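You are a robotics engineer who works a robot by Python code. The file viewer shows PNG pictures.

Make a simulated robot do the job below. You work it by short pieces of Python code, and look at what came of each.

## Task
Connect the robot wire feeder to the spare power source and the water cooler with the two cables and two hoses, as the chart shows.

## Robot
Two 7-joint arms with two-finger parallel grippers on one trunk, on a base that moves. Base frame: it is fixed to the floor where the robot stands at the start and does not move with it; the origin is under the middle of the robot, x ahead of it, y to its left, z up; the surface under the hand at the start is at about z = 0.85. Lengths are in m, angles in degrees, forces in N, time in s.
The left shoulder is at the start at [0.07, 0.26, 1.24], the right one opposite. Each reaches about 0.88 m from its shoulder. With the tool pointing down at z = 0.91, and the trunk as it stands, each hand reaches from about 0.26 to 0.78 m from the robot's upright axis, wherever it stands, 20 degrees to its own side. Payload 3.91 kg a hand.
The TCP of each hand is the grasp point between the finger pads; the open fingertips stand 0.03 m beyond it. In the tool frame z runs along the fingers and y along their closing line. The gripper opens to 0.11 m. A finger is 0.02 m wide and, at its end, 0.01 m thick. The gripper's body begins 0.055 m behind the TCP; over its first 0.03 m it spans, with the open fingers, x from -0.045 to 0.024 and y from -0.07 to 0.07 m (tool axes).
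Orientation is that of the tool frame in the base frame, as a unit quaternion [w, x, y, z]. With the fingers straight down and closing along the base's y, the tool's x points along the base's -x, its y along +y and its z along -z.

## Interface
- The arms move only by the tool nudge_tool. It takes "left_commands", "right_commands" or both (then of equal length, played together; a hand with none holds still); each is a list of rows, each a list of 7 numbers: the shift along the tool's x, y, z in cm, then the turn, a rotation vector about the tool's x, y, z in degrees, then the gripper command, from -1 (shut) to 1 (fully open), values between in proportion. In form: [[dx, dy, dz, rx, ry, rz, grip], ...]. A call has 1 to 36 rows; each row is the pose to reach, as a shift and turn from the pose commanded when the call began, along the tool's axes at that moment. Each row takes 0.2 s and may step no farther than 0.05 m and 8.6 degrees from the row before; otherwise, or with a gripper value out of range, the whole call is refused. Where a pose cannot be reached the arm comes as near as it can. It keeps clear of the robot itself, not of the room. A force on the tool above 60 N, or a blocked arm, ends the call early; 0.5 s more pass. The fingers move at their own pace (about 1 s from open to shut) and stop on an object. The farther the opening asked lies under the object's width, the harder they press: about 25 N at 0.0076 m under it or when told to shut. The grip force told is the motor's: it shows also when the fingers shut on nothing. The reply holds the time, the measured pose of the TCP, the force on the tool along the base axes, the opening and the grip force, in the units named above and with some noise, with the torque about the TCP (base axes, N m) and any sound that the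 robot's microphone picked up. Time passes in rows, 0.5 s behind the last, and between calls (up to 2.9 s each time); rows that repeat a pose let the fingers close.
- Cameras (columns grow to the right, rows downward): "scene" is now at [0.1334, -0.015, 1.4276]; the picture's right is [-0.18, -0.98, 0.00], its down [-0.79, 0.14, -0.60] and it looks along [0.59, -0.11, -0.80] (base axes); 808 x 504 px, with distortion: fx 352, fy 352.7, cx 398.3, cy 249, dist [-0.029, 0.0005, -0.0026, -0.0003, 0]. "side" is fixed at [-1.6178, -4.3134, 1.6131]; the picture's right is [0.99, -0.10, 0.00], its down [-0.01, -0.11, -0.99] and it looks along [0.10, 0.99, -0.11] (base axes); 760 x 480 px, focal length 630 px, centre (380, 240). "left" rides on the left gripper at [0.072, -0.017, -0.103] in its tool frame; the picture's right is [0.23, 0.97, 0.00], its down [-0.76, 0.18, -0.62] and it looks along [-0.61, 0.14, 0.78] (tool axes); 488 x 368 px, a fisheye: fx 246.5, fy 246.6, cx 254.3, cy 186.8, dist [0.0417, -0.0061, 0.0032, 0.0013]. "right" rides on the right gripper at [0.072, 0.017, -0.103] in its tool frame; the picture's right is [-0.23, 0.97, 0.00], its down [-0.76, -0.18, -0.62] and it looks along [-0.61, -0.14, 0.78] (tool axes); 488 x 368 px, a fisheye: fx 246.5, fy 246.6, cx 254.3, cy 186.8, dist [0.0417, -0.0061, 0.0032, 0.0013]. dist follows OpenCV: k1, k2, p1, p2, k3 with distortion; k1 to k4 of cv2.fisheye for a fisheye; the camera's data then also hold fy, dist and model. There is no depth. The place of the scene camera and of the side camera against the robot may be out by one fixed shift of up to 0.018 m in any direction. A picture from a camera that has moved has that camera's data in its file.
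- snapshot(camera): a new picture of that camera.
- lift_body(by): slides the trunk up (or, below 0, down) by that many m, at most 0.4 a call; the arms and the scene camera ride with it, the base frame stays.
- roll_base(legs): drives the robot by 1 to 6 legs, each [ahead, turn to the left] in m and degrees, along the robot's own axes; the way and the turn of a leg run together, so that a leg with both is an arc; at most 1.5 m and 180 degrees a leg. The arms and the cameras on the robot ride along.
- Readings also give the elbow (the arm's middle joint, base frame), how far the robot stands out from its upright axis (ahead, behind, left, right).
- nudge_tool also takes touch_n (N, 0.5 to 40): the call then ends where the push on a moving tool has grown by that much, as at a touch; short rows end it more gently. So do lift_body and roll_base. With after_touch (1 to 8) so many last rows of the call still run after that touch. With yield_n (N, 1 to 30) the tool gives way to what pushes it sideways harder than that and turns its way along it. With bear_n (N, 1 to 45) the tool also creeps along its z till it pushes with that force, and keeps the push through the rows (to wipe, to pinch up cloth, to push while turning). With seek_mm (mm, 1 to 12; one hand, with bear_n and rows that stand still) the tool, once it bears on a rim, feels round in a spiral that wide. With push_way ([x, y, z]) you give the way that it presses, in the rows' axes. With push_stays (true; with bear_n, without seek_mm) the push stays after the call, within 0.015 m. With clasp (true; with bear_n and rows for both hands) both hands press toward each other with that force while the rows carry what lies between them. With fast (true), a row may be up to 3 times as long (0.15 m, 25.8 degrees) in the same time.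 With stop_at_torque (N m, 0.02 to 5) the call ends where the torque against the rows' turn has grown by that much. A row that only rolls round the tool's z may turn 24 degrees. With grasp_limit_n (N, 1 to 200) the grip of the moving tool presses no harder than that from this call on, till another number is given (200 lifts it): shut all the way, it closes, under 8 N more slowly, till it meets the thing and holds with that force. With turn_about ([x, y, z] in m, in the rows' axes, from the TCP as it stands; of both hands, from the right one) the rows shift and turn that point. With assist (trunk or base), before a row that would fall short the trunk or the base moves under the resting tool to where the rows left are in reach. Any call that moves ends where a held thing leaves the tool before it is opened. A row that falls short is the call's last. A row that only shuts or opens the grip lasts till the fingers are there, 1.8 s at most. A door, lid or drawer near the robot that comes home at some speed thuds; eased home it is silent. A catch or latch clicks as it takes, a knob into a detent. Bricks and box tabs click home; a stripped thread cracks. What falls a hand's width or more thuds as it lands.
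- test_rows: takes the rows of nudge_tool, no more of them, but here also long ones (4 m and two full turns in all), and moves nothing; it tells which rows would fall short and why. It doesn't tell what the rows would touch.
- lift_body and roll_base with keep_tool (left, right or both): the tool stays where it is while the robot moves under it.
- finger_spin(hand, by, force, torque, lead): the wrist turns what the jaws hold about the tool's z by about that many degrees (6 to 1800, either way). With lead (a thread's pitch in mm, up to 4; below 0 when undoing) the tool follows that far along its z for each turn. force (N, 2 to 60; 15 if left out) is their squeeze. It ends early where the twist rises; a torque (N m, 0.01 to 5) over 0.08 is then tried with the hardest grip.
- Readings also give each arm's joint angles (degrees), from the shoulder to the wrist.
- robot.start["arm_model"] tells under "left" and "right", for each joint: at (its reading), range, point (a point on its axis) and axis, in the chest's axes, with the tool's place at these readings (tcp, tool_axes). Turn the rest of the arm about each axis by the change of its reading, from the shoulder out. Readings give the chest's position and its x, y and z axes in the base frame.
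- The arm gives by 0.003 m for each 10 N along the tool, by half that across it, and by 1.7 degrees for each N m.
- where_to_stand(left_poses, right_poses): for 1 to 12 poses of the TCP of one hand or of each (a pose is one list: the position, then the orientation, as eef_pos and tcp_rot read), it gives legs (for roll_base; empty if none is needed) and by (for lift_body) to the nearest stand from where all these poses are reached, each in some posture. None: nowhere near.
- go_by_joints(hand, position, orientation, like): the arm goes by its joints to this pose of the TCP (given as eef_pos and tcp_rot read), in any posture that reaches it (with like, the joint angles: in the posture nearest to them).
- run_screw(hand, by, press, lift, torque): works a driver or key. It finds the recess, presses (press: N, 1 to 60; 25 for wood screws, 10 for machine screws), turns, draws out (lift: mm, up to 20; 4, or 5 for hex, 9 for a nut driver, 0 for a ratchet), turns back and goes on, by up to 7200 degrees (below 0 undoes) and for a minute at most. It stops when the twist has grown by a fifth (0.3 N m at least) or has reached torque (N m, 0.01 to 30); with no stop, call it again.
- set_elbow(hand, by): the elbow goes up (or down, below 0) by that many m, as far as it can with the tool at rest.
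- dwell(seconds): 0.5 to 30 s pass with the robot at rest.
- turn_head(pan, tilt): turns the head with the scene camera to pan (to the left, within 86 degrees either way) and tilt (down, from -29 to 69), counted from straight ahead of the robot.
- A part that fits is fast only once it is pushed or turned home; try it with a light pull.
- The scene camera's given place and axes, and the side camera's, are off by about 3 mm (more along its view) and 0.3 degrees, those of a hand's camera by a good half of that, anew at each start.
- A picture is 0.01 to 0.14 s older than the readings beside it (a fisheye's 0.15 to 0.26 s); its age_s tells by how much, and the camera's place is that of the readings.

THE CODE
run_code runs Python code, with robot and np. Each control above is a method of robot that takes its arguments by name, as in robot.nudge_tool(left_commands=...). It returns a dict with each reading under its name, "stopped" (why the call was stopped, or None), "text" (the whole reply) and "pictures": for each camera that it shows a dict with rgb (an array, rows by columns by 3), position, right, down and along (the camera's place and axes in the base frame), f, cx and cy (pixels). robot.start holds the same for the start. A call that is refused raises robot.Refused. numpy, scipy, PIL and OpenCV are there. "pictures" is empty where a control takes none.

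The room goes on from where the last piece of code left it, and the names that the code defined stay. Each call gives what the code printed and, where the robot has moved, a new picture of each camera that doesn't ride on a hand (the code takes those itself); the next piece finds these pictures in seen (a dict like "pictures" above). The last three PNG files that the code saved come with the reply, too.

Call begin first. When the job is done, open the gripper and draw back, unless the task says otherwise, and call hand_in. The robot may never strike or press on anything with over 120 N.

Request:
begin()

```text
The code runs in /workdir/runs/start0.
time_s: 0.0
left_eef_pos: [0.5452, 0.3216, 1.2285]
left_tcp_rot: [0.0, -0.001, 1.0, 0.001]
left_wrist_force: [-0.6, 0.3, -0.2]
left_ft_torque: [0.0, -0.02, -0.02]
left_opening: 0.1102
left_gripper_force: 0.1
left_joint angles: [137.0, 28.7, -127.6, 85.2, -83.6, 40.6, 135.1]
left_elbow: [0.3182, 0.4204, 1.4782]
right_eef_pos: [0.2997, -0.105, 1.2554]
right_tcp_rot: [0.0, 0.001, 1.0, 0.0]
right_wrist_force: [0.7, -1.0, -0.4]
right_ft_torque: [-0.02, -0.04, 0.0]
right_opening: 0.1103
right_gripper_force: 0.2
right_joint angles: [135.4, 19.8, -76.5, 131.2, -77.2, 50.0, -147.0]
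right_elbow: [0.3218, -0.3627, 1.5093]
trunk travel left (down, up): [-0.75, 0.19]
robot x, y, heading: [-0.0009, -0.0002, 0.1]
stands out: [0.6, 0.284, 0.504, 0.432]
chest position: [-0.0008, -0.0005, 1.2396]
chest axes: [[1.0, 0.0, -0.0002], [0.0, 1.0, -0.0001], [0.0002, 0.0001, 1.0]]
head pan, tilt: [-10.3, 53.4]
at 0 s; pictures: scene, side
```

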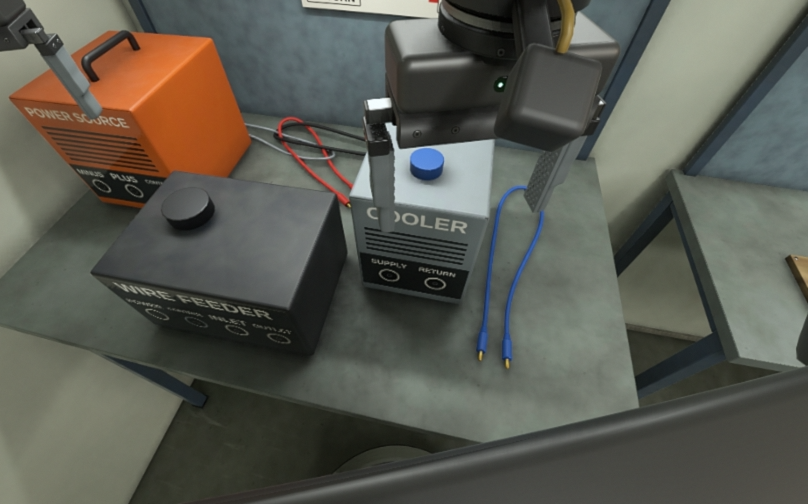

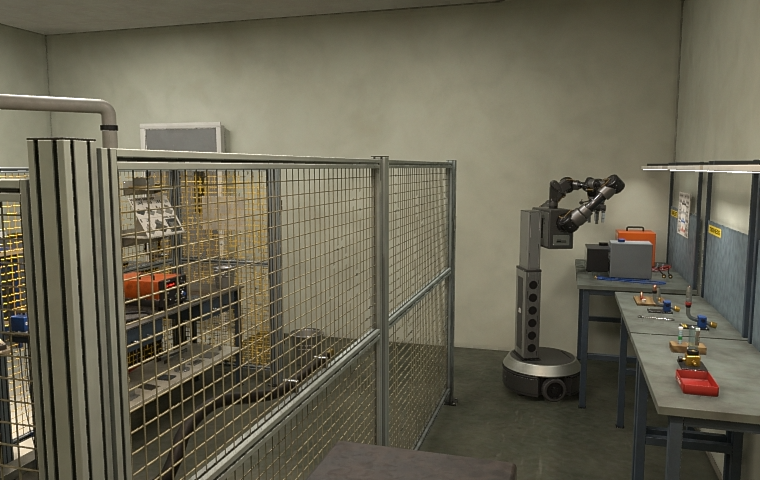

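```python
import pprint, time
from PIL import Image
print(robot.start.keys())
for k,v in robot.start.items():
    if k not in ('pictures','text'): print(k, v)
for c,p in robot.start['pictures'].items():
    print(c,{k:v for k,v in p.items() if k!='rgb'})
print([m for m in dir(robot) if not m.startswith('_')])
r=robot.turn_head(pan=0,tilt=10)
print(r['text'])
for c in ('left','right'):
    s=robot.snapshot(camera=c)
    print(s.keys())
    p=s['pictures'][c]
    print({k:v for k,v in p.items() if k!='rgb'})
    Image.fromarray(p['rgb']).save(c+'.png')
```

```text
dict_keys(['stopped', 'text', 'time_s', 'left_eef_pos', 'left_tcp_rot', 'left_wrist_force', 'left_ft_torque', 'left_opening', 'left_gripper_force', 'left_joint angles', 'left_elbow', 'right_eef_pos', 'right_tcp_rot', 'right_wrist_force', 'right_ft_torque', 'right_opening', 'right_gripper_force', 'right_joint angles', 'right_elbow', 'trunk travel left (down, up)', 'robot x, y, heading', 'stands out', 'chest position', 'chest axes', 'head pan, tilt', 'pictures', 'arm_model'])
stopped None
time_s 0.0
left_eef_pos [0.5452, 0.3216, 1.2285]
left_tcp_rot [0.0, -0.001, 1.0, 0.001]
left_wrist_force [-0.6, 0.3, -0.2]
left_ft_torque [0.0, -0.02, -0.02]
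left_opening 0.1102
left_gripper_force 0.1
left_joint angles [137.0, 28.7, -127.6, 85.2, -83.6, 40.6, 135.1]
left_elbow [0.3182, 0.4204, 1.4782]
right_eef_pos [0.2997, -0.105, 1.2554]
right_tcp_rot [0.0, 0.001, 1.0, 0.0]
right_wrist_force [0.7, -1.0, -0.4]
right_ft_torque [-0.02, -0.04, 0.0]
right_opening 0.1103
right_gripper_force 0.2
right_joint angles [135.4, 19.8, -76.5, 131.2, -77.2, 50.0, -147.0]
right_elbow [0.3218, -0.3627, 1.5093]
trunk travel left (down, up) [-0.75, 0.19]
robot x, y, heading [-0.0009, -0.0002, 0.1]
stands out [0.6, 0.284, 0.504, 0.432]
chest position [-0.0008, -0.0005, 1.2396]
chest axes [[1.0, 0.0, -0.0002], [0.0, 1.0, -0.0001], [0.0002, 0.0001, 1.0]]
head pan, tilt [-10.3, 53.4]
arm_model {'left': {'at': [136.99, 28.71, -127.61, 85.23, -83.65, 40.61, 135.06], 'range': [[-66.0, 170.0], [-23.0, 147.0], [-147.0, 147.0], [2.0, 144.0], [-84.0, 84.0], [-115.0, 115.0], [-172.0, 172.0]], 'point': [[0.0698, 0.1877, 0.0001], [0.0698, 0.2601, 0.0001], [0.1377, 0.3146, 0.0729], [0.318, 0.4203, 0.2386], [0.5095, 0.2855, 0.2392], [0.5452, 0.3212, 0.1803], [0.5452, 0.3212, 0.1253]], 'axis': [[0.0, -1.0, -0.0001], [-0.7314, 0.0, 0.682], [-0.5981, -0.4804, -0.6415], [0.3794, 0.5354, -0.7546], [-0.5374, -0.5365, -0.6507], [-0.7066, 0.7076, 0.0002], [0.0003, 0.0, 1.0]], 'slides': [False, False, False, False, False, False, False], 'tcp': [0.5451, 0.3212, -0.0097], 'tool_axes': [[-1.0, -0.0003, 0.0003], [-0.0003, 1.0, 0.0], [-0.0003, 0.0, -1.0]]}, 'right': {'at': [135.42, 19.78, -76.48, 131.19, -77.15, 50.02, -146.99], 'range': [[-66.0, 170.0], [-23.0, 147.0], [-147.0, 147.0], [2.0, 144.0], [-84.0, 84.0], [-115.0, 115.0], [-172.0, 172.0]], 'point': [[0.0698, -0.1879, 0.0001], [0.0698, -0.2602, 0.0001], [0.1448, -0.2987, 0.0762], [0.3217, -0.3599, 0.2661], [0.2487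, -0.1377, 0.257], [0.2986, -0.1053, 0.2073], [0.2986, -0.1052, 0.1523]], 'axis': [[0.0, -1.0, -0.0001], [0.7124, 0.0, -0.7018], [0.6604, -0.3385, 0.6703], [-0.7482, -0.2201, 0.6259], [0.5393, 0.3478, 0.7669], [-0.5432, 0.8396, 0.0012], [0.0002, 0.0016, -1.0]], 'slides': [False, False, False, False, False, False, False], 'tcp': [0.2986, -0.105, 0.0173], 'tool_axes': [[-1.0, 0.0018, -0.0002], [0.0018, 1.0, 0.0016], [0.0002, 0.0016, -1.0]]}}
scene {'position': array([ 0.1334, -0.015 ,  1.4276]), 'right': array([-1.782e-01, -9.840e-01,  1.000e-04]), 'down': array([-0.7901,  0.143 , -0.596 ]), 'along': array([ 0.5864, -0.1063, -0.803 ]), 'f': 352.0, 'cx': 398.3, 'cy': 249.0, 'fy': 352.7, 'dist': array([-0.029 ,  0.0005, -0.0026, -0.0003,  0.    ]), 'model': 'radial', 'age_s': 0.052}
right {'position': array([ 0.2263, -0.0891,  1.3618]), 'right': array([2.288e-01, 9.734e-01, 3.000e-04]), 'down': array([ 0.7616, -0.1792,  0.6228]), 'along': array([ 0.6063, -0.1423, -0.7824]), 'f': 246.5, 'cx': 254.3, 'cy': 186.8, 'fy': 246.6, 'dist': array([ 0.0417, -0.0061,  0.0032,  0.0013]), 'model': 'fisheye', 'age_s': 0.212}
left {'position': array([0.4736, 0.3045, 1.3337]), 'right': array([-2.280e-01,  9.737e-01,  9.000e-04]), 'down': array([0.7621, 0.178 , 0.6225]), 'along': array([ 0.6059,  0.1426, -0.7826]), 'f': 246.5, 'cx': 254.3, 'cy': 186.8, 'fy': 246.6, 'dist': array([ 0.0417, -0.0061,  0.0032,  0.0013]), 'model': 'fisheye', 'age_s': 0.222}
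side {'position': array([-1.6178, -4.3134,  1.6131]), 'right': array([ 0.9946, -0.1035,  0.    ]), 'down': array([-0.0117, -0.1129, -0.9935]), 'along': array([ 0.1028,  0.9882, -0.1135]), 'f': 629.9, 'cx': 380.0, 'cy': 240.0, 'age_s': 0.034}
['Refused', 'start']
time_s: 1.5
left_eef_pos: [0.5452, 0.3216, 1.2285]
left_tcp_rot: [0.0, -0.001, 1.0, 0.001]
left_wrist_force: [-0.8, 0.5, -0.5]
left_ft_torque: [0.01, -0.02, -0.01]
left_opening: 0.1102
left_gripper_force: 0.0
left_joint angles: [137.0, 28.7, -127.6, 85.2, -83.6, 40.6, 135.1]
left_elbow: [0.3182, 0.4204, 1.4782]
right_eef_pos: [0.2998, -0.105, 1.2554]
right_tcp_rot: [0.0, 0.001, 1.0, 0.0]
right_wrist_force: [0.7, -0.1, -0.1]
right_ft_torque: [-0.01, 0.01, 0.01]
right_opening: 0.1103
right_gripper_force: 0.1
right_joint angles: [135.4, 19.8, -76.5, 131.2, -77.2, 50.0, -147.0]
right_elbow: [0.3218, -0.3627, 1.5093]
trunk travel left (down, up): [-0.75, 0.19]
robot x, y, heading: [-0.0009, -0.0002, 0.1]
stands out: [0.6, 0.284, 0.504, 0.432]
chest position: [-0.0008, -0.0005, 1.2396]
chest axes: [[1.0, 0.0, -0.0002], [0.0, 1.0, -0.0001], [0.0002, 0.0001, 1.0]]
head pan, tilt: [-0.1, 10.0]
dict_keys(['stopped', 'text', 'taken', 'pictures'])
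{'position': array([0.4736, 0.3045, 1.3336]), 'right': array([-2.281e-01,  9.737e-01,  8.000e-04]), 'down': array([0.7621, 0.178 , 0.6225]), 'along': array([ 0.6059,  0.1426, -0.7827]), 'f': 246.5, 'cx': 254.3, 'cy': 186.8, 'fy': 246.6, 'dist': array([ 0.0417, -0.0061,  0.0032,  0.0013]), 'model': 'fisheye', 'age_s': 0.235}
dict_keys(['stopped', 'text', 'taken', 'pictures'])
{'position': array([ 0.2263, -0.0891,  1.3618]), 'right': array([2.288e-01, 9.734e-01, 2.000e-04]), 'down': array([ 0.7616, -0.1792,  0.6228]), 'along': array([ 0.6063, -0.1423, -0.7824]), 'f': 246.5, 'cx': 254.3, 'cy': 186.8, 'fy': 246.6, 'dist': array([ 0.0417, -0.0061,  0.0032,  0.0013]), 'model': 'fisheye', 'age_s': 0.224}
at 2 s; pictures: scene, side, left.png, right.png
```

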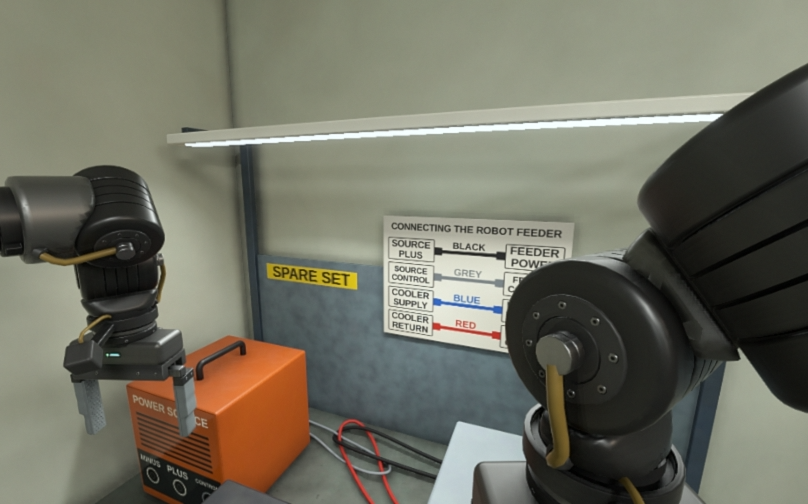

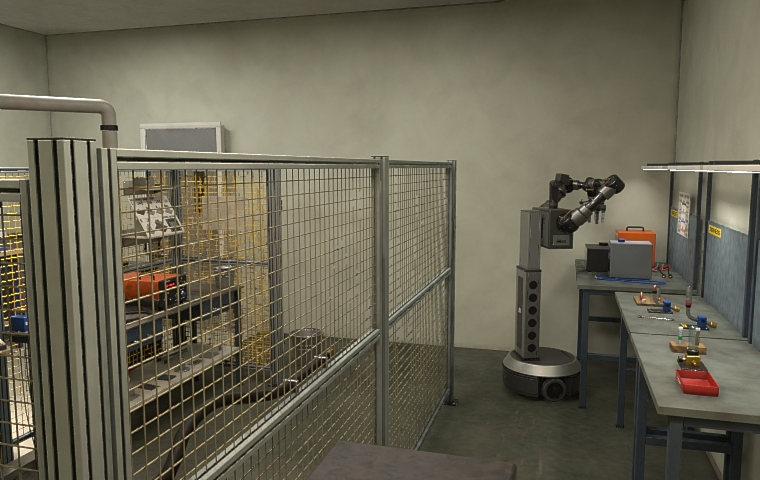

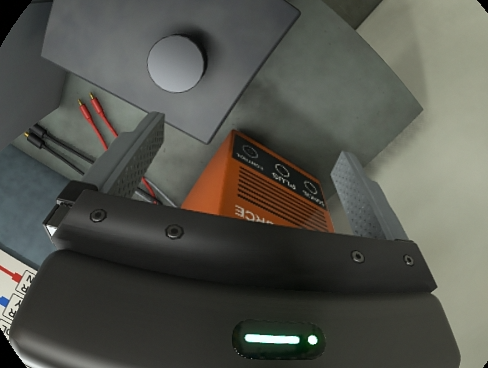

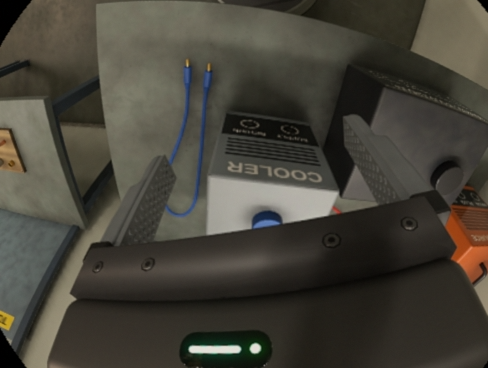

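```python
lib = r'''
import numpy as np, cv2, time
from PIL import Image, ImageDraw
from scipy.spatial.transform import Rotation as Rot, Slerp
np.set_printoptions(precision=4, suppress=True, linewidth=160)
S={}   # last state
PICS={}
def upd(r):
    for k,v in r.items():
        if k not in ('pictures',): S[k]=v
    return r
def q2R(q): return Rot.from_quat([q[1],q[2],q[3],q[0]]).as_matrix()
def R2q(R):
    q=Rot.from_matrix(R).as_quat(); return [float(q[3]),float(q[0]),float(q[1]),float(q[2])]
def pose(h): return np.array(S[h+'_eef_pos'],float), q2R(S[h+'_tcp_rot'])
def unit(v): v=np.array(v,float); return v/np.linalg.norm(v)
def Rz(d): return Rot.from_euler('z',d,degrees=True).as_matrix()
def Ry(d): return Rot.from_euler('y',d,degrees=True).as_matrix()
def Rx(d): return Rot.from_euler('x',d,degrees=True).as_matrix()
def Rv(v,d): return Rot.from_rotvec(unit(v)*np.radians(d)).as_matrix()
DOWN=np.array([[-1,0,0],[0,1,0],[0,0,-1.]])
def frame(z,y=None,x=None):
    z=unit(z)
    if y is not None:
        y=np.array(y,float); y=unit(y-z*(y@z)); x=np.cross(y,z)
    else:
        x=np.array(x,float); x=unit(x-z*(x@z)); y=np.cross(z,x)
    return np.stack([x,y,z],1)
GRIP={'left':1.0,'right':1.0}
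CMD={}
def g_of(w): return float(np.clip(w/0.11*2-1,-1,1))
def brief(r,h=None):
    hs=[h] if h else ['left','right']
    s='t=%.1f stopped=%s'%(r.get('time_s',-1),r.get('stopped'))
    for h in hs:
        s+='\n  %s p=%s q=%s F=%s T=%s open=%.4f gf=%.1f j=%s'%(h,r[h+'_eef_pos'],r[h+'_tcp_rot'],r[h+'_wrist_force'],r[h+'_ft_torque'],r[h+'_opening'],r[h+'_gripper_force'],r[h+'_joint angles'])
    known=('time_s','left_','right_','trunk travel','robot x','stands out','chest','head pan')
    ex=[l for l in r['text'].split('\n') if l.strip() and not l.startswith(known)]
    if ex: s+='\n  >> '+' | '.join(ex)
    print(s)
def interp(p0,R0,p1,R1,step=0.04,ang=7.5,nmin=1):
    rv=Rot.from_matrix(R0.T@R1).as_rotvec()
    n=max(nmin,int(np.ceil(np.linalg.norm(p1-p0)/step-1e-9)),int(np.ceil(np.degrees(np.linalg.norm(rv))/ang-1e-9)))
    return [(p0+(p1-p0)*i/n, R0@Rot.from_rotvec(rv*i/n).as_matrix()) for i in range(1,n+1)]
def rows_from(p0,R0,poses,g):
    rows=[]
    for i,(p,R) in enumerate(poses):
        gi=g[i] if hasattr(g,'__len__') else g
        d=R0.T@(p-p0)*100; rv=np.degrees(Rot.from_matrix(R0.T@R).as_rotvec())
        rows.append([float(x) for x in (*d,*rv,gi)])
    return rows
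def proj(c,P):
    P=np.atleast_2d(np.array(P,float))-c['position']
    X=np.stack([P@c['right'],P@c['down'],P@c['along']],1)
    fx=c['f']; fy=c.get('fy',fx); d=c.get('dist')
    if c.get('model')=='fisheye':
        r=np.hypot(X[:,0],X[:,1]); th=np.arctan2(r,X[:,2])
        td=th*(1+d[0]*th**2+d[1]*th**4+d[2]*th**6+d[3]*th**8)
        s=td/np.maximum(r,1e-12); x=X[:,0]*s; y=X[:,1]*s
    else:
        x=X[:,0]/X[:,2]; y=X[:,1]/X[:,2]
        if d is not None:
            r2=x*x+y*y; k=1+d[0]*r2+d[1]*r2**2+d[4]*r2**3
            x,y=x*k+2*d[2]*x*y+d[3]*(r2+2*x*x), y*k+d[2]*(r2+2*y*y)+2*d[3]*x*y
    return np.stack([fx*x+c['cx'],fy*y+c['cy']],1).squeeze()
def ray(c,uv):
    fx=c['f']; fy=c.get('fy',fx); d=c.get('dist')
    x=(uv[0]-c['cx'])/fx; y=(uv[1]-c['cy'])/fy
    if c.get('model')=='fisheye':
        td=np.hypot(x,y); th=td
        for _ in range(30): th=td/(1+d[0]*th**2+d[1]*th**4+d[2]*th**6+d[3]*th**8)
        v=np.array([np.sin(th)*x/max(td,1e-12),np.sin(th)*y/max(td,1e-12),np.cos(th)])
    else:
        if d is not None:
            x0,y0=x,y
            for _ in range(30):
                r2=x*x+y*y; k=1+d[0]*r2+d[1]*r2**2+d[4]*r2**3
                x,y=(x0-(2*d[2]*x*y+d[3]*(r2+2*x*x)))/k,(y0-(d[2]*(r2+2*y*y)+2*d[3]*x*y))/k
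        v=np.array([x,y,1.])
    return unit(v[0]*c['right']+v[1]*c['down']+v[2]*c['along'])
def onz(c,uv,z):
    r=ray(c,uv); return c['position']+r*(z-c['position'][2])/r[2]
def onplane(c,uv,p,n):
    r=ray(c,uv); n=np.array(n,float); return c['position']+r*((np.array(p)-c['position'])@n)/(r@n)
def tri(obs):
    A=np.zeros((3,3)); b=np.zeros(3)
    for c,uv in obs:
        r=ray(c,uv); M=np.eye(3)-np.outer(r,r); A+=M; b+=M@c['position']
    P=np.linalg.solve(A,b)
    return P,[float(np.round(np.linalg.norm(proj(c,P)-np.array(uv)),1)) for c,uv in obs]
def crop(c,box,name,scale=4,marks=None,grid=True,gamma=1.0,rot=False):
    im=c['rgb'] if isinstance(c,dict) else c
    if box is None: box=(0,0,im.shape[1],im.shape[0])
    x0,y0,x1,y1=[int(v) for v in box]
    x0=max(0,x0);y0=max(0,y0);x1=min(im.shape[1],x1);y1=min(im.shape[0],y1)
    a=im[y0:y1,x0:x1]
    if gamma!=1: a=(255*(a/255.)**gamma).astype(np.uint8)
    I=Image.fromarray(a).resize((int((x1-x0)*scale),int((y1-y0)*scale)),Image.BICUBIC)
    D=ImageDraw.Draw(I)
    if grid:
        st=10 if scale>=5 else (20 if scale>=2.5 else 50)
        for x in range((x0//st+1)*st,x1,st):
            X=(x-x0+.5)*scale; D.line([X,0,X,8],fill=(255,255,0)); D.text((X+2,8),str(x),fill=(255,255,0))
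        for y in range((y0//st+1)*st,y1,st):
            Y=(y-y0+.5)*scale; D.line([0,Y,8,Y],fill=(255,255,0)); D.text((10,Y-5),str(y),fill=(255,255,0))
    if marks is not None:
        for m in np.atleast_2d(marks):
            X=(m[0]-x0+.5)*scale;Y=(m[1]-y0+.5)*scale
            D.ellipse([X-2,Y-2,X+2,Y+2],fill=(0,255,0))
    if rot: I=I.rotate(180)
    if name: I.save(name)
    return I
'''
open('lib.py','w').write(lib)
exec(lib)
def snap(cam,key=None):
    s=robot.snapshot(camera=cam); p=s['pictures'][cam]
    if cam in('left','right'): p['tcp']=pose(cam)
    if key: PICS[key]=p
    return p
def path(h,wps,g=None,step=0.04,ang=7.5,hold=0,quiet=False,**kw):
    """wps: list of (p,R) absolute; starts from commanded pose estimate"""
    if g is None: g=GRIP[h]
    p0,R0=CMD.get(h) or pose(h)
    pm,Rm=pose(h)
    poses=[];a,A=p0,R0
    for p,R in wps:
        p=np.array(p,float); R=A if R is None else R
        poses+=interp(a,A,p,R,step,ang); a,A=p,R
    poses+=[poses[-1]]*hold
    r=None
    while poses:
        ch=[]
        while poses and len(ch)<36 and (not ch or np.degrees(Rot.from_matrix(p0R(R0).T@poses[0][1]).magnitude())<170):
            ch.append(poses.pop(0))
        r=upd(robot.nudge_tool(**{h+'_commands':rows_from(p0,R0,ch,g)},**kw))
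        GRIP[h]=g
        pm,Rm=pose(h)
        if r['stopped'] or np.linalg.norm(pm-ch[-1][0])>0.006 or any(k in kw for k in('bear_n','yield_n')):
            CMD[h]=None
            if not quiet and not r['stopped']: print('off by',pm-ch[-1][0])
            break
        p0,R0=ch[-1]; CMD[h]=(p0,R0)
    if not quiet: brief(r,h)
    return r
def p0R(R): return R
def move(h,p,R=None,**kw): return path(h,[(p,R)],**kw)
def test(h,wps,step=0.5,ang=60):
    p0,R0=CMD.get(h) or pose(h)
    poses=[];a,A=p0,R0
    for p,R in wps:
        p=np.array(p,float); R=A if R is None else R
        poses+=interp(a,A,p,R,step,ang); a,A=p,R
    r=robot.test_rows(**{h+'_commands':rows_from(p0,R0,poses,GRIP[h])})
    print(r['text']); return r
upd(r)
PICS['s0']=robot.start['pictures']['scene']; PICS['l0']=robot.start['pictures']['left']; PICS['r0']=robot.start['pictures']['right']
PICS['s1']=seen['scene']
move('right',[0.33,-0.42,1.25],DOWN)
c=snap('scene','s2')
crop(c,(360,190,600,370),'a.png',4)
```

```text
off by [-0.0154  0.1638  0.0061]
t=3.2 stopped=None
  right p=[0.3146, -0.2562, 1.2561] q=[0.0, 0.001, 1.0, 0.0] F=[-0.8, -0.3, -0.4] T=[-0.02, 0.0, -0.01] open=0.1103 gf=0.2 j=[145.0, 43.4, -91.3, 137.6, -83.2, 53.8, -172.6]
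  >> right hand out of reach, approached as far as the arm can: row 4 (row 4: joint 5, 7 at its end (1 is at the shoulder); short by 0.007 m and 0.0 degrees) | right joints allow a turn about the tool's z of: [340.0, 0.0]
at 3 s; pictures: scene, side, a.png
```

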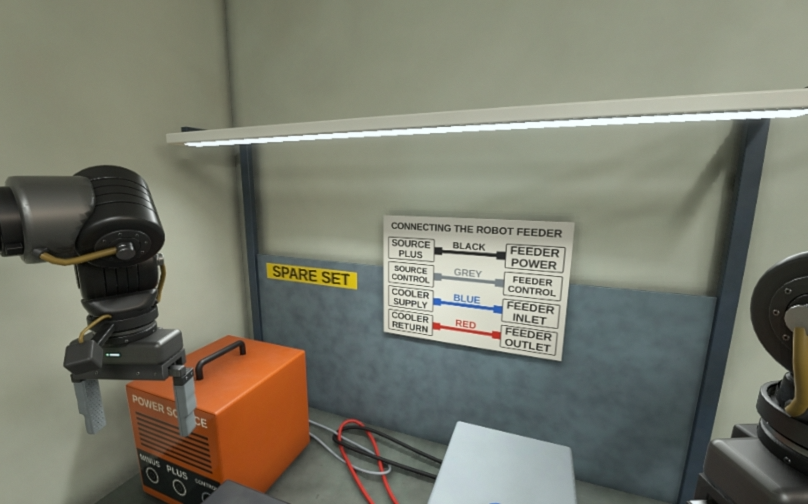

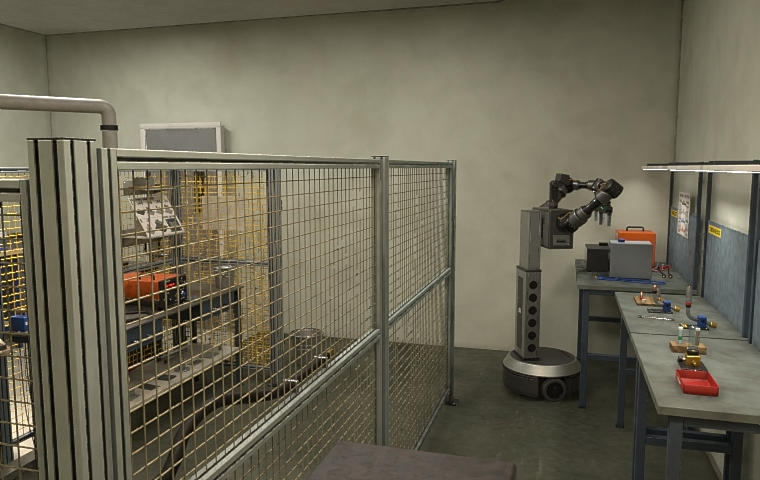

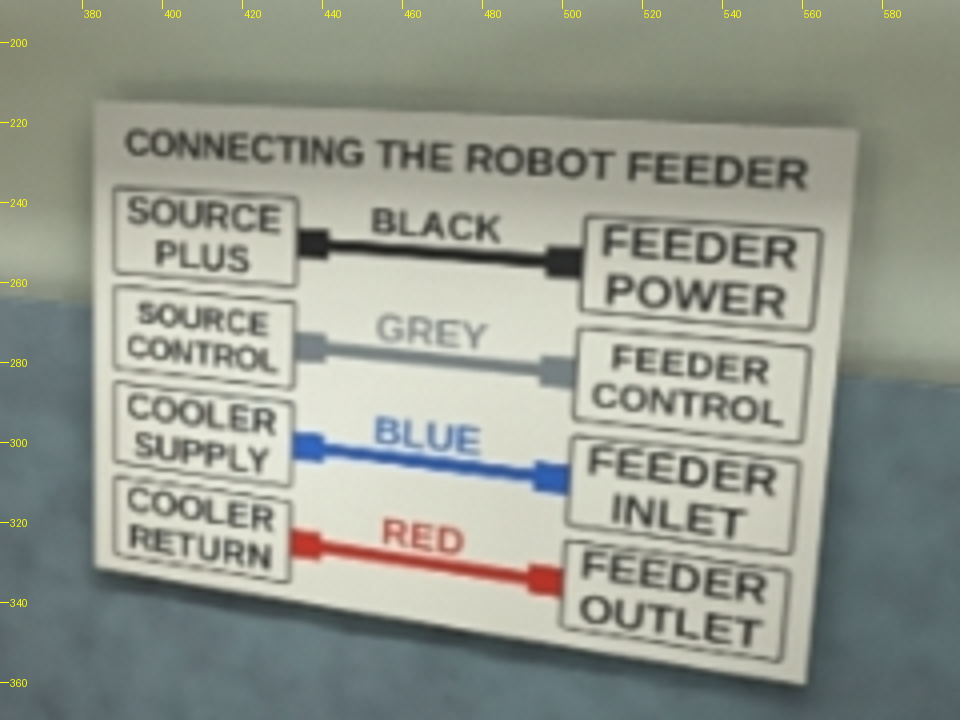

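```python
upd(robot.turn_head(pan=10,tilt=45))
c=snap('scene','s3')
print({k:v for k,v in c.items() if k!='rgb'})
crop(c,(100,60,560,300),'a.png',3)
crop(c,(150,220,720,504),'b.png',2.6)
```

```text
{'position': array([0.1429, 0.0162, 1.4405]), 'right': array([ 0.1734, -0.9849,  0.    ]), 'down': array([-0.6957, -0.1225, -0.7079]), 'along': array([ 0.6971,  0.1228, -0.7063]), 'f': 352.0, 'cx': 398.3, 'cy': 249.0, 'fy': 352.7, 'dist': array([-0.029 ,  0.0005, -0.0026, -0.0003,  0.    ]), 'model': 'radial', 'age_s': 0.028}
at 5 s; pictures: scene, side, a.png, b.png
```

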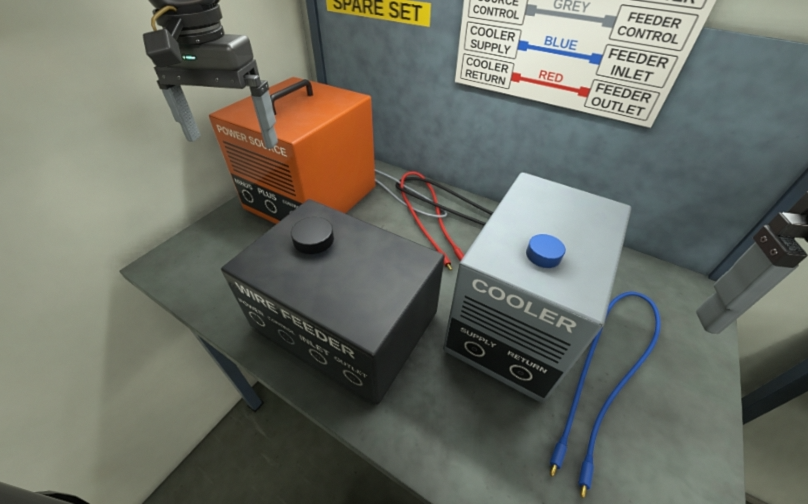

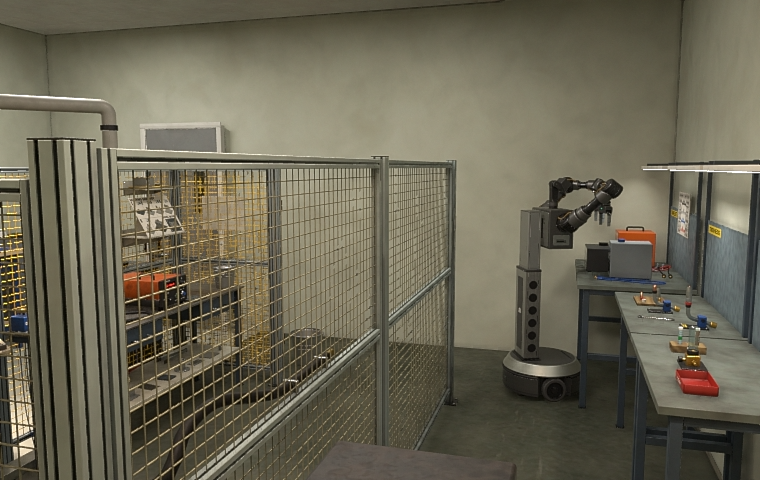

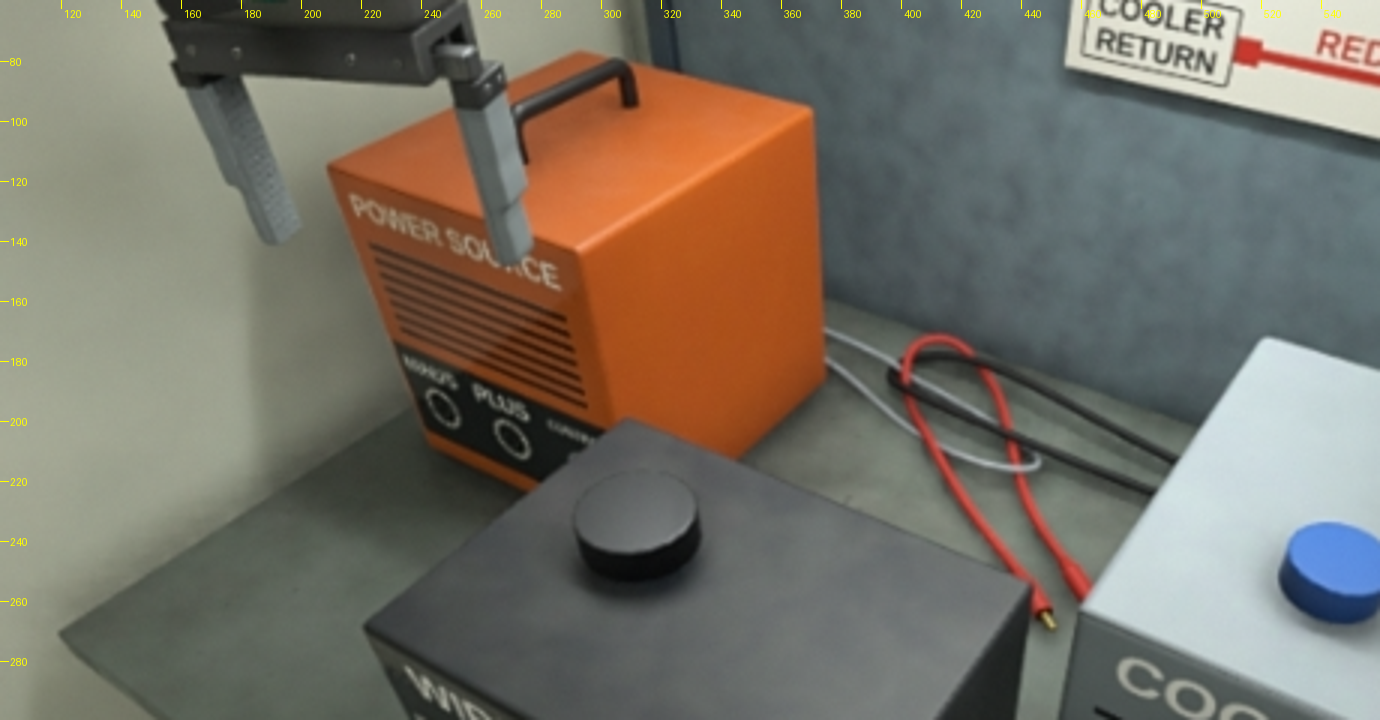

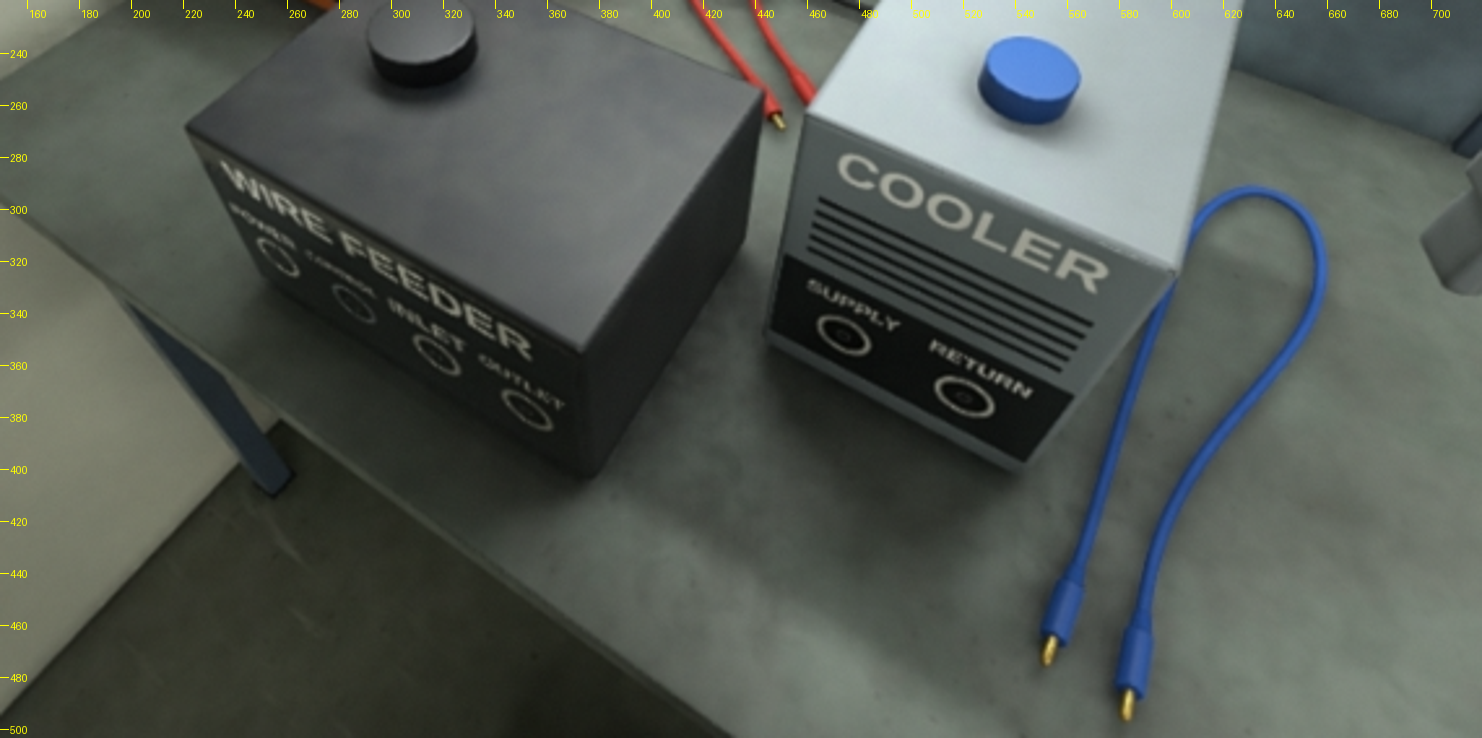

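```python
c=PICS['s3']; c0=PICS['s0']
def pz(n,c,uv,z=0.85): print(n,onz(c,uv,z))
pz('table front-left',c,(120,271)); pz('table front',c,(430,503)); pz('table front s0',c0,(480,443)); pz('table right s0',c0,(638,405)); pz('table back right',c0,(594,158)); pz('table back',c,(377,161)); pz('tb',c,(625,248))
pz('feeder FR bottom',c,(378,403)); pz('feeder BR bottom',c,(436,312)); pz('feeder FL bottom',c,(253,328))
pz('cooler FL',c,(444,351)); pz('cooler FR',c,(543,402))
pz('source FL',c,(243,208)); pz('source BR',c,(375,186))
pz('blue tip1',c,(553,474),0.857); pz('blue tip2',c,(583,495),0.857); pz('blue loop',c,(635,293),0.855)
pz('red tip',c,(450,269),0.857); pz('red loop',c,(412,173),0.86)
print('feeder top FR',tri([(c,(374,355)),(c0,(305,335))]))
for z in (0.98,1.0,1.02,1.04,1.06,1.08,1.1):
    print(z,onz(c,(374,355),z),onz(c,(221,268),z),'| cooler',onz(c,(602,324),z),onz(c,(460,262),z),'| src',onz(c,(209,115),z),onz(c,(371,96),z))
```

```text
table front-left [0.5447 0.7287 0.85  ]
table front [ 0.2396 -0.0117  0.85  ]
table front s0 [ 0.1858 -0.1462  0.85  ]
table right s0 [ 0.1889 -0.4061  0.85  ]
table back right [ 0.7495 -0.6353  0.85  ]
table back [1.1018 0.2536 0.85  ]
tb [ 0.8225 -0.4189  0.85  ]
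feeder FR bottom [0.3635 0.0893 0.85  ]
feeder BR bottom [0.5619 0.0127 0.85  ]
feeder FL bottom [0.4616 0.3601 0.85  ]
cooler FL [ 0.4779 -0.0105  0.85  ]
cooler FR [ 0.4113 -0.1819  0.85  ]
source FL [0.8064 0.5592 0.85  ]
source BR [0.9675 0.2299 0.85  ]
blue tip1 [ 0.3027 -0.1834  0.857 ]
blue tip2 [ 0.2823 -0.2223  0.857 ]
blue loop [ 0.6767 -0.3992  0.855 ]
red tip [ 0.6768 -0.0065  0.857 ]
red loop [1.0378 0.1324 0.86  ]
feeder top FR (array([0.2077, 0.0267, 1.2922]), [39.7, 40.4])
0.98 [0.3806 0.0933 0.98  ] [0.4957 0.3968 0.98  ] | cooler [ 0.4902 -0.2416  0.98  ] [ 0.5841 -0.0181  0.98  ] | src [1.0623 0.7617 0.98  ] [1.2822 0.3081 0.98  ]
1.0 [0.3703 0.0899 1.    ] [0.4804 0.3802 1.    ] | cooler [ 0.4751 -0.2304  1.    ] [ 0.5649 -0.0166  1.    ] | src [1.0224 0.7293 1.    ] [1.2328 0.2954 1.    ]
1.02 [0.3599 0.0866 1.02  ] [0.465  0.3637 1.02  ] | cooler [ 0.46   -0.2192  1.02  ] [ 0.5458 -0.0151  1.02  ] | src [0.9824 0.6969 1.02  ] [1.1833 0.2828 1.02  ]
1.04 [0.3496 0.0833 1.04  ] [0.4497 0.3472 1.04  ] | cooler [ 0.4449 -0.208   1.04  ] [ 0.5266 -0.0136  1.04  ] | src [0.9425 0.6646 1.04  ] [1.1338 0.2701 1.04  ]
1.06 [0.3393 0.0799 1.06  ] [0.4344 0.3306 1.06  ] | cooler [ 0.4299 -0.1968  1.06  ] [ 0.5075 -0.0122  1.06  ] | src [0.9026 0.6322 1.06  ] [1.0843 0.2574 1.06  ]
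1.08 [0.329  0.0766 1.08  ] [0.4191 0.3141 1.08  ] | cooler [ 0.4148 -0.1856  1.08  ] [ 0.4883 -0.0107  1.08  ] | src [0.8626 0.5998 1.08  ] [1.0348 0.2447 1.08  ]
1.1 [0.3186 0.0732 1.1   ] [0.4037 0.2976 1.1   ] | cooler [ 0.3997 -0.1744  1.1   ] [ 0.4691 -0.0092  1.1   ] | src [0.8227 0.5674 1.1   ] [0.9853 0.232  1.1   ]
at 5 s; pictures: none, as the robot has not moved
```

```python
lib2=r'''
AM=robot.start['arm_model']
def chest(): 
    return np.array(S['chest position'],float), np.array(S['chest axes'],float).T
def fk_c(h,q):
    m=AM[h]; R=np.eye(3); t=np.zeros(3); pts=[];axs=[]
    for i in range(7):
        p=np.array(m['point'][i]); a=unit(m['axis'][i])
        pts.append(R@p+t); axs.append(R@a)
        th=np.radians(q[i]-m['at'][i]); K=np.array([[0,-a[2],a[1]],[a[2],0,-a[0]],[-a[1],a[0],0]])
        Ri=np.eye(3)+np.sin(th)*K+(1-np.cos(th))*K@K
        t=R@(p-Ri@p)+t; R=R@Ri
    return R@np.array(m['tcp'])+t, R@np.array(m['tool_axes']).T, np.array(pts), np.array(axs)
def fk(h,q,ch=None):
    cp,cR=ch or chest(); p,R,pts,axs=fk_c(h,q)
    return cR@p+cp, cR@R, pts@cR.T+cp, axs@cR.T
LIM={h:np.array(AM[h]['range'],float) for h in AM}
def ik(h,p,R,q0,ch=None,it=60,center=0.0,margin=0.):
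    q=np.array(q0,float); lo,hi=LIM[h][:,0]+margin,LIM[h][:,1]-margin
    for k in range(it):
        P,Rr,pts,axs=fk(h,q,ch)
        e=np.r_[p-P,0.3*Rot.from_matrix(R@Rr.T).as_rotvec()]
        if np.linalg.norm(e)<3e-4 and (center==0 or k>it//2): break
        J=np.r_[np.cross(axs,P-pts).T,0.3*axs.T]
        w=np.ones(7)
        for _ in range(3):
            Jw=J*w; Ji=Jw.T@np.linalg.inv(Jw@Jw.T+1e-4*np.eye(6))
            dq=Ji@e
            if center and k<it*0.7:
                x=(q-(lo+hi)/2)/((hi-lo)/2); dq=dq+w*((np.eye(7)-Ji@Jw)@(-center*x**5))
            dq=np.degrees(dq); m=np.abs(dq).max()
            if m>15: dq*=15/m
            bad=((q+dq<lo)&(dq<0)&(q<=lo+1e-6))|((q+dq>hi)&(dq>0)&(q>=hi-1e-6))
            if not bad.any(): break
            w[bad]=0
        q=np.clip(q+dq,lo,hi)
    P,Rr,pts,axs=fk(h,q,ch)
    return q,np.linalg.norm(p-P),np.degrees(Rot.from_matrix(R@Rr.T).magnitude())
def marg(h,q): return float(np.min(np.minimum(q-LIM[h][:,0],LIM[h][:,1]-q)))
def iks(h,p,R,ch=None,n=20,seed=0,center=0.3):
    rg=np.random.default_rng(seed); out=[]
    for i in range(n):
        q0=LIM[h][:,0]+rg.random(7)*(LIM[h][:,1]-LIM[h][:,0]) if i else S[h+'_joint angles']
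        q,e,a=ik(h,np.array(p,float),R,q0,ch,center=center)
        if e<0.002 and a<1 and not any(np.abs(q-o).max()<12 for o in out): out.append(q)
    return sorted(out,key=lambda q:-marg(h,q))
'''
open('lib2.py','w').write(lib2); exec(lib2)
for h in('left','right'):
    print(fk(h,S[h+'_joint angles'])[0],pose(h)[0])
    print(fk_c(h,[0]*7)[2], fk_c(h,[0]*7)[0], fk_c(h,[0]*7)[1])
AL=-21.5
U=Rz(AL)@[1,0,0]; V=Rz(AL)@[0,1,0]; Z=np.array([0,0,1.]); RT=Rz(AL)
def T(p): return RT.T@np.array(p,float)
def B(u,v=None,z=None): return RT@np.array(u if v is None else [u,v,z],float)
def pz(n,c,uv,z=0.85): print(n,T(onz(c,uv,z)))
pz('table front-left',c,(120,271)); pz('table front',c,(430,503)); pz('table front s0',c0,(480,443)); pz('table right s0',c0,(638,405)); pz('table back right',c0,(594,158)); pz('table back',c,(377,161)); pz('tb',c,(625,248))
pz('feeder FR bottom',c,(378,403)); pz('feeder BR bottom',c,(436,312)); 
for uv in [(374,355),(221,268),(309,199),(444,254)]: pz('feeder top',c,uv,1.01)
pz('cooler FL',c,(444,351)); pz('cooler FR',c,(543,402))
for uv in [(602,324),(460,262),(522,172),(631,205)]: pz('cooler top',c,uv,1.083)
pz('source FL',c,(243,208)); pz('source BR',c,(375,186))
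for uv in [(209,115),(293,143),(371,96),(293,77)]: pz('src top',c,uv,1.108)
pz('wall',c,(150,500),0);pz('wall',c,(245,397),0); pz('leg',c,(256,410),0)
pz('blue tip1',c,(553,474),0.857); pz('blue tip2',c,(583,495),0.857); pz('blue loop',c,(635,293),0.855)
pz('red tip',c,(450,269),0.857); pz('red loop',c,(412,173),0.86)
```

```text
[0.5446 0.3208 1.2301] [0.5453 0.3206 1.2296]
[[ 0.0698  0.1877  0.0001]
 [ 0.0698  0.2601  0.0001]
 [ 0.0698  0.2601 -0.1134]
 [ 0.1009  0.2602 -0.3783]
 [ 0.07    0.2602 -0.6104]
 [ 0.07    0.2602 -0.688 ]
 [ 0.07    0.2602 -0.743 ]] [ 0.07    0.2603 -0.878 ] [[-1.      0.      0.0002]
 [ 0.      1.      0.0002]
 [-0.0002  0.0002 -1.    ]]
[ 0.3128 -0.2559  1.2551] [ 0.3141 -0.2563  1.2562]
[[ 0.0698 -0.1879  0.0001]
 [ 0.0698 -0.2602  0.0001]
 [ 0.0698 -0.2603 -0.1135]
 [ 0.1009 -0.2602 -0.3783]
 [ 0.07   -0.2602 -0.6103]
 [ 0.07   -0.2603 -0.6878]
 [ 0.07   -0.2603 -0.7428]] [ 0.07   -0.2603 -0.8778] [[-1.      0.      0.0001]
 [ 0.      1.     -0.    ]
 [-0.0002 -0.     -1.    ]]
table front-left [0.2397 0.8777 0.85  ]
table front [0.2272 0.0769 0.85  ]
table front s0 [ 0.2265 -0.068   0.85  ]
table right s0 [ 0.3246 -0.3086  0.85  ]
table back right [ 0.9302 -0.3164  0.85  ]
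table back [0.9322 0.6398 0.85  ]
tb [ 0.9188 -0.0883  0.85  ]
feeder FR bottom [0.3055 0.2163 0.85  ]
feeder BR bottom [0.5181 0.2178 0.85  ]
feeder top [0.3073 0.2159 1.01  ]
feeder top [0.3035 0.5193 1.01  ]
feeder top [0.5222 0.5212 1.01  ]
feeder top [0.5254 0.2199 1.01  ]
cooler FL [0.4485 0.1653 0.85  ]
cooler FR [ 0.4494 -0.0185  0.85  ]
cooler top [ 0.4512 -0.0199  1.083 ]
cooler top [0.4555 0.1682 1.083 ]
cooler top [0.7233 0.1644 1.083 ]
cooler top [ 0.7225 -0.0225  1.083 ]
source FL [0.5454 0.8159 0.85  ]
source BR [0.8159 0.5685 0.85  ]
src top [0.5474 0.8116 1.108 ]
src top [0.5506 0.5642 1.108 ]
src top [0.8152 0.5651 1.108 ]
src top [0.8132 0.8145 1.108 ]
wall [-0.1345  0.91    0.    ]
wall [0.2936 0.9088 0.    ]
leg [0.2808 0.8305 0.    ]
blue tip1 [ 0.3489 -0.0597  0.857 ]
blue tip2 [ 0.3441 -0.1034  0.857 ]
blue loop [ 0.7759 -0.1234  0.855 ]
red tip [0.6321 0.242  0.857 ]
red loop [0.917  0.5035 0.86  ]
at 5 s; pictures: none, as the robot has not moved
```

```python
def ori(yaw,pitch,flip=False,roll=0):
    f=Rz(AL+yaw)@[1,0,0]; p=np.radians(pitch)
    z=np.sin(p)*f-np.cos(p)*Z; x=np.cos(p)*f+np.sin(p)*Z
    R=frame(z,x=-x if flip else x)
    return Rv(f,roll)@R if roll else R
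r=upd(robot.lift_body(by=0.1)); CMD.clear(); brief(r); print(S['chest position'],S['trunk travel left (down, up)'])
for h,p,R in [('left',B(0.68,0.45,1.25),ori(10,50)),('right',B(0.68,-0.05,1.25),ori(20,50))]:
    for q in iks(h,p,R): print(h,q.round(0),marg(h,q),T(fk(h,q)[2][3]))
```

```text
t=6.3 stopped=None
  left p=[0.5465, 0.3208, 1.3294] q=[-0.001, -0.001, 1.0, 0.0] F=[-0.8, -0.5, 0.0] T=[0.03, -0.04, -0.01] open=0.1102 gf=0.0 j=[136.8, 28.8, -127.5, 85.3, -83.6, 40.5, 135.2]
  right p=[0.3157, -0.2553, 1.3539] q=[0.0, 0.001, 1.0, 0.0] F=[0.2, 0.1, 0.2] T=[-0.01, 0.04, -0.01] open=0.1103 gf=0.1 j=[144.2, 43.4, -90.3, 137.8, -83.6, 53.7, -172.4]
[0.0009, -0.0004, 1.342] [-0.85, 0.09]
left [ 104.   21. -102.   68.  -48.  -15.  -56.] 35.92411286032338 [0.2598 0.4991 1.425 ]
left [ 97.  22. -85.  66. -55. -23. -65.] 28.687324823111602 [0.2633 0.5049 1.3877]
left [ 88.  21. -64.  64. -62. -34. -77.] 21.84497446807554 [0.2701 0.5008 1.3423]
left [  70.    8.  -15.   63.  -65.  -67. -112.] 19.176356329689398 [0.2933 0.4413 1.2429]
left [ 65. -17.   6.  68.  51. -78. 121.] 6.319178839145483 [0.3285 0.2953 1.2184]
left [120. -23. 142.  71.  36.  -6.  26.] 0.0 [0.3168 0.2638 1.4978]
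right [ 115.   46. -105.  118.  -69.  -31.  -20.] 14.967790797458733 [ 0.4967 -0.3541  1.4551]
right [-48. 141.  47. 119. -49. -28. -16.] 5.64573112976808 [ 0.4694 -0.3301  1.5327]
right [136. -23. 142. 120.  41. -27.   5.] 0.0 [0.3594 0.0013 1.5818]
right [  53.  -21.   39.  119.  -50. -115. -172.] 0.0 [0.3977 0.0038 1.1428]
right [  47.   22.  -25.  119.   46. -115.  165.] 0.0 [ 0.4703 -0.2342  1.1222]
at 6 s; pictures: scene, side
```

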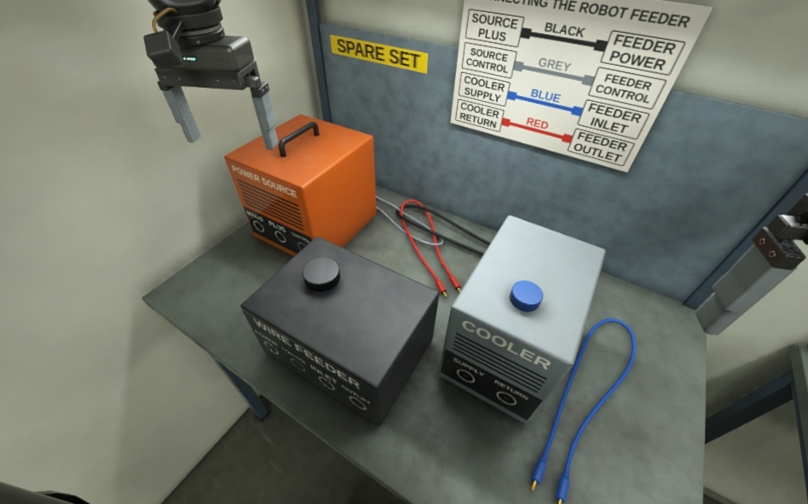

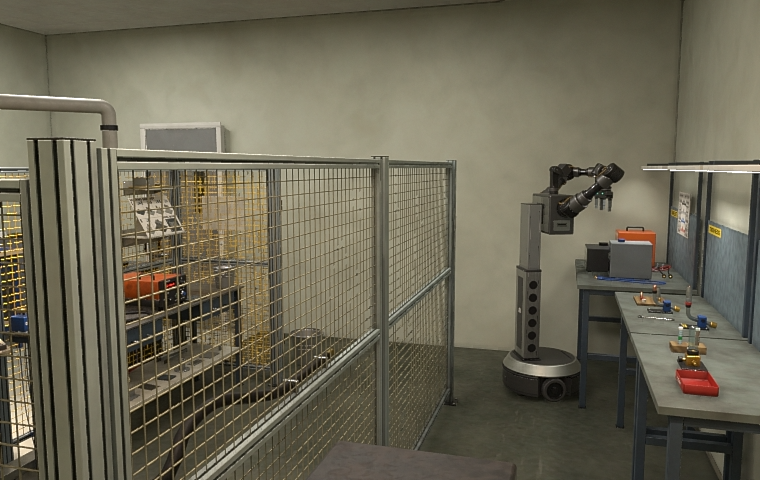

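```python
PICS['s4']=seen['scene']
print('lamp',T(onplane(PICS['s2'],(167,143),B(0,0.88,0),V)),T(onplane(PICS['s2'],(248,148),B(0,0.86,0),V)))
p,R=pose('left')
path('left',[(p,R@Rz(90)),(p,R@Rz(175))])
p,R=pose('right')
path('right',[(p,R@Rz(90)),(p,R@Rz(175))])
move('left',B(0.66,0.42,1.25),ori(0,50))
c=snap('left','l1'); crop(c,None,'a.png',2.5,rot=False)
```

```text
lamp [0.7434 0.88   1.6068] [0.9797 0.86   1.6166]
t=12.1 stopped=None
  left p=[0.5462, 0.3212, 1.3307] q=[-0.002, 0.999, 0.043, -0.001] F=[-0.3, 0.8, 0.3] T=[-0.01, -0.01, -0.01] open=0.1102 gf=0.0 j=[142.9, 24.7, -141.0, 88.3, -69.9, 47.0, -34.9]
  >> left joints allow a turn about the tool's z of: [140.0, -210.0]
t=17.6 stopped=None
  right p=[0.3143, -0.2559, 1.3553] q=[0.0, 0.999, 0.042, 0.001] F=[-0.5, 0.6, 0.2] T=[-0.02, 0.02, 0.02] open=0.1103 gf=0.2 j=[154.6, 42.1, -105.6, 137.4, -73.0, 52.9, 2.0]
  >> right joints allow a turn about the tool's z of: [170.0, -170.0]
t=19.7 stopped=None
  left p=[0.7654, 0.15, 1.2514] q=[0.078, 0.89, -0.17, 0.415] F=[0.4, -0.1, -0.3] T=[0.01, -0.03, 0.0] open=0.1102 gf=0.1 j=[114.3, 22.1, -120.7, 79.2, -33.5, -5.6, -49.3]
  >> left joints allow a turn about the tool's z of: [140.0, -360.0]
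at 20 s; pictures: scene, side, a.png
```

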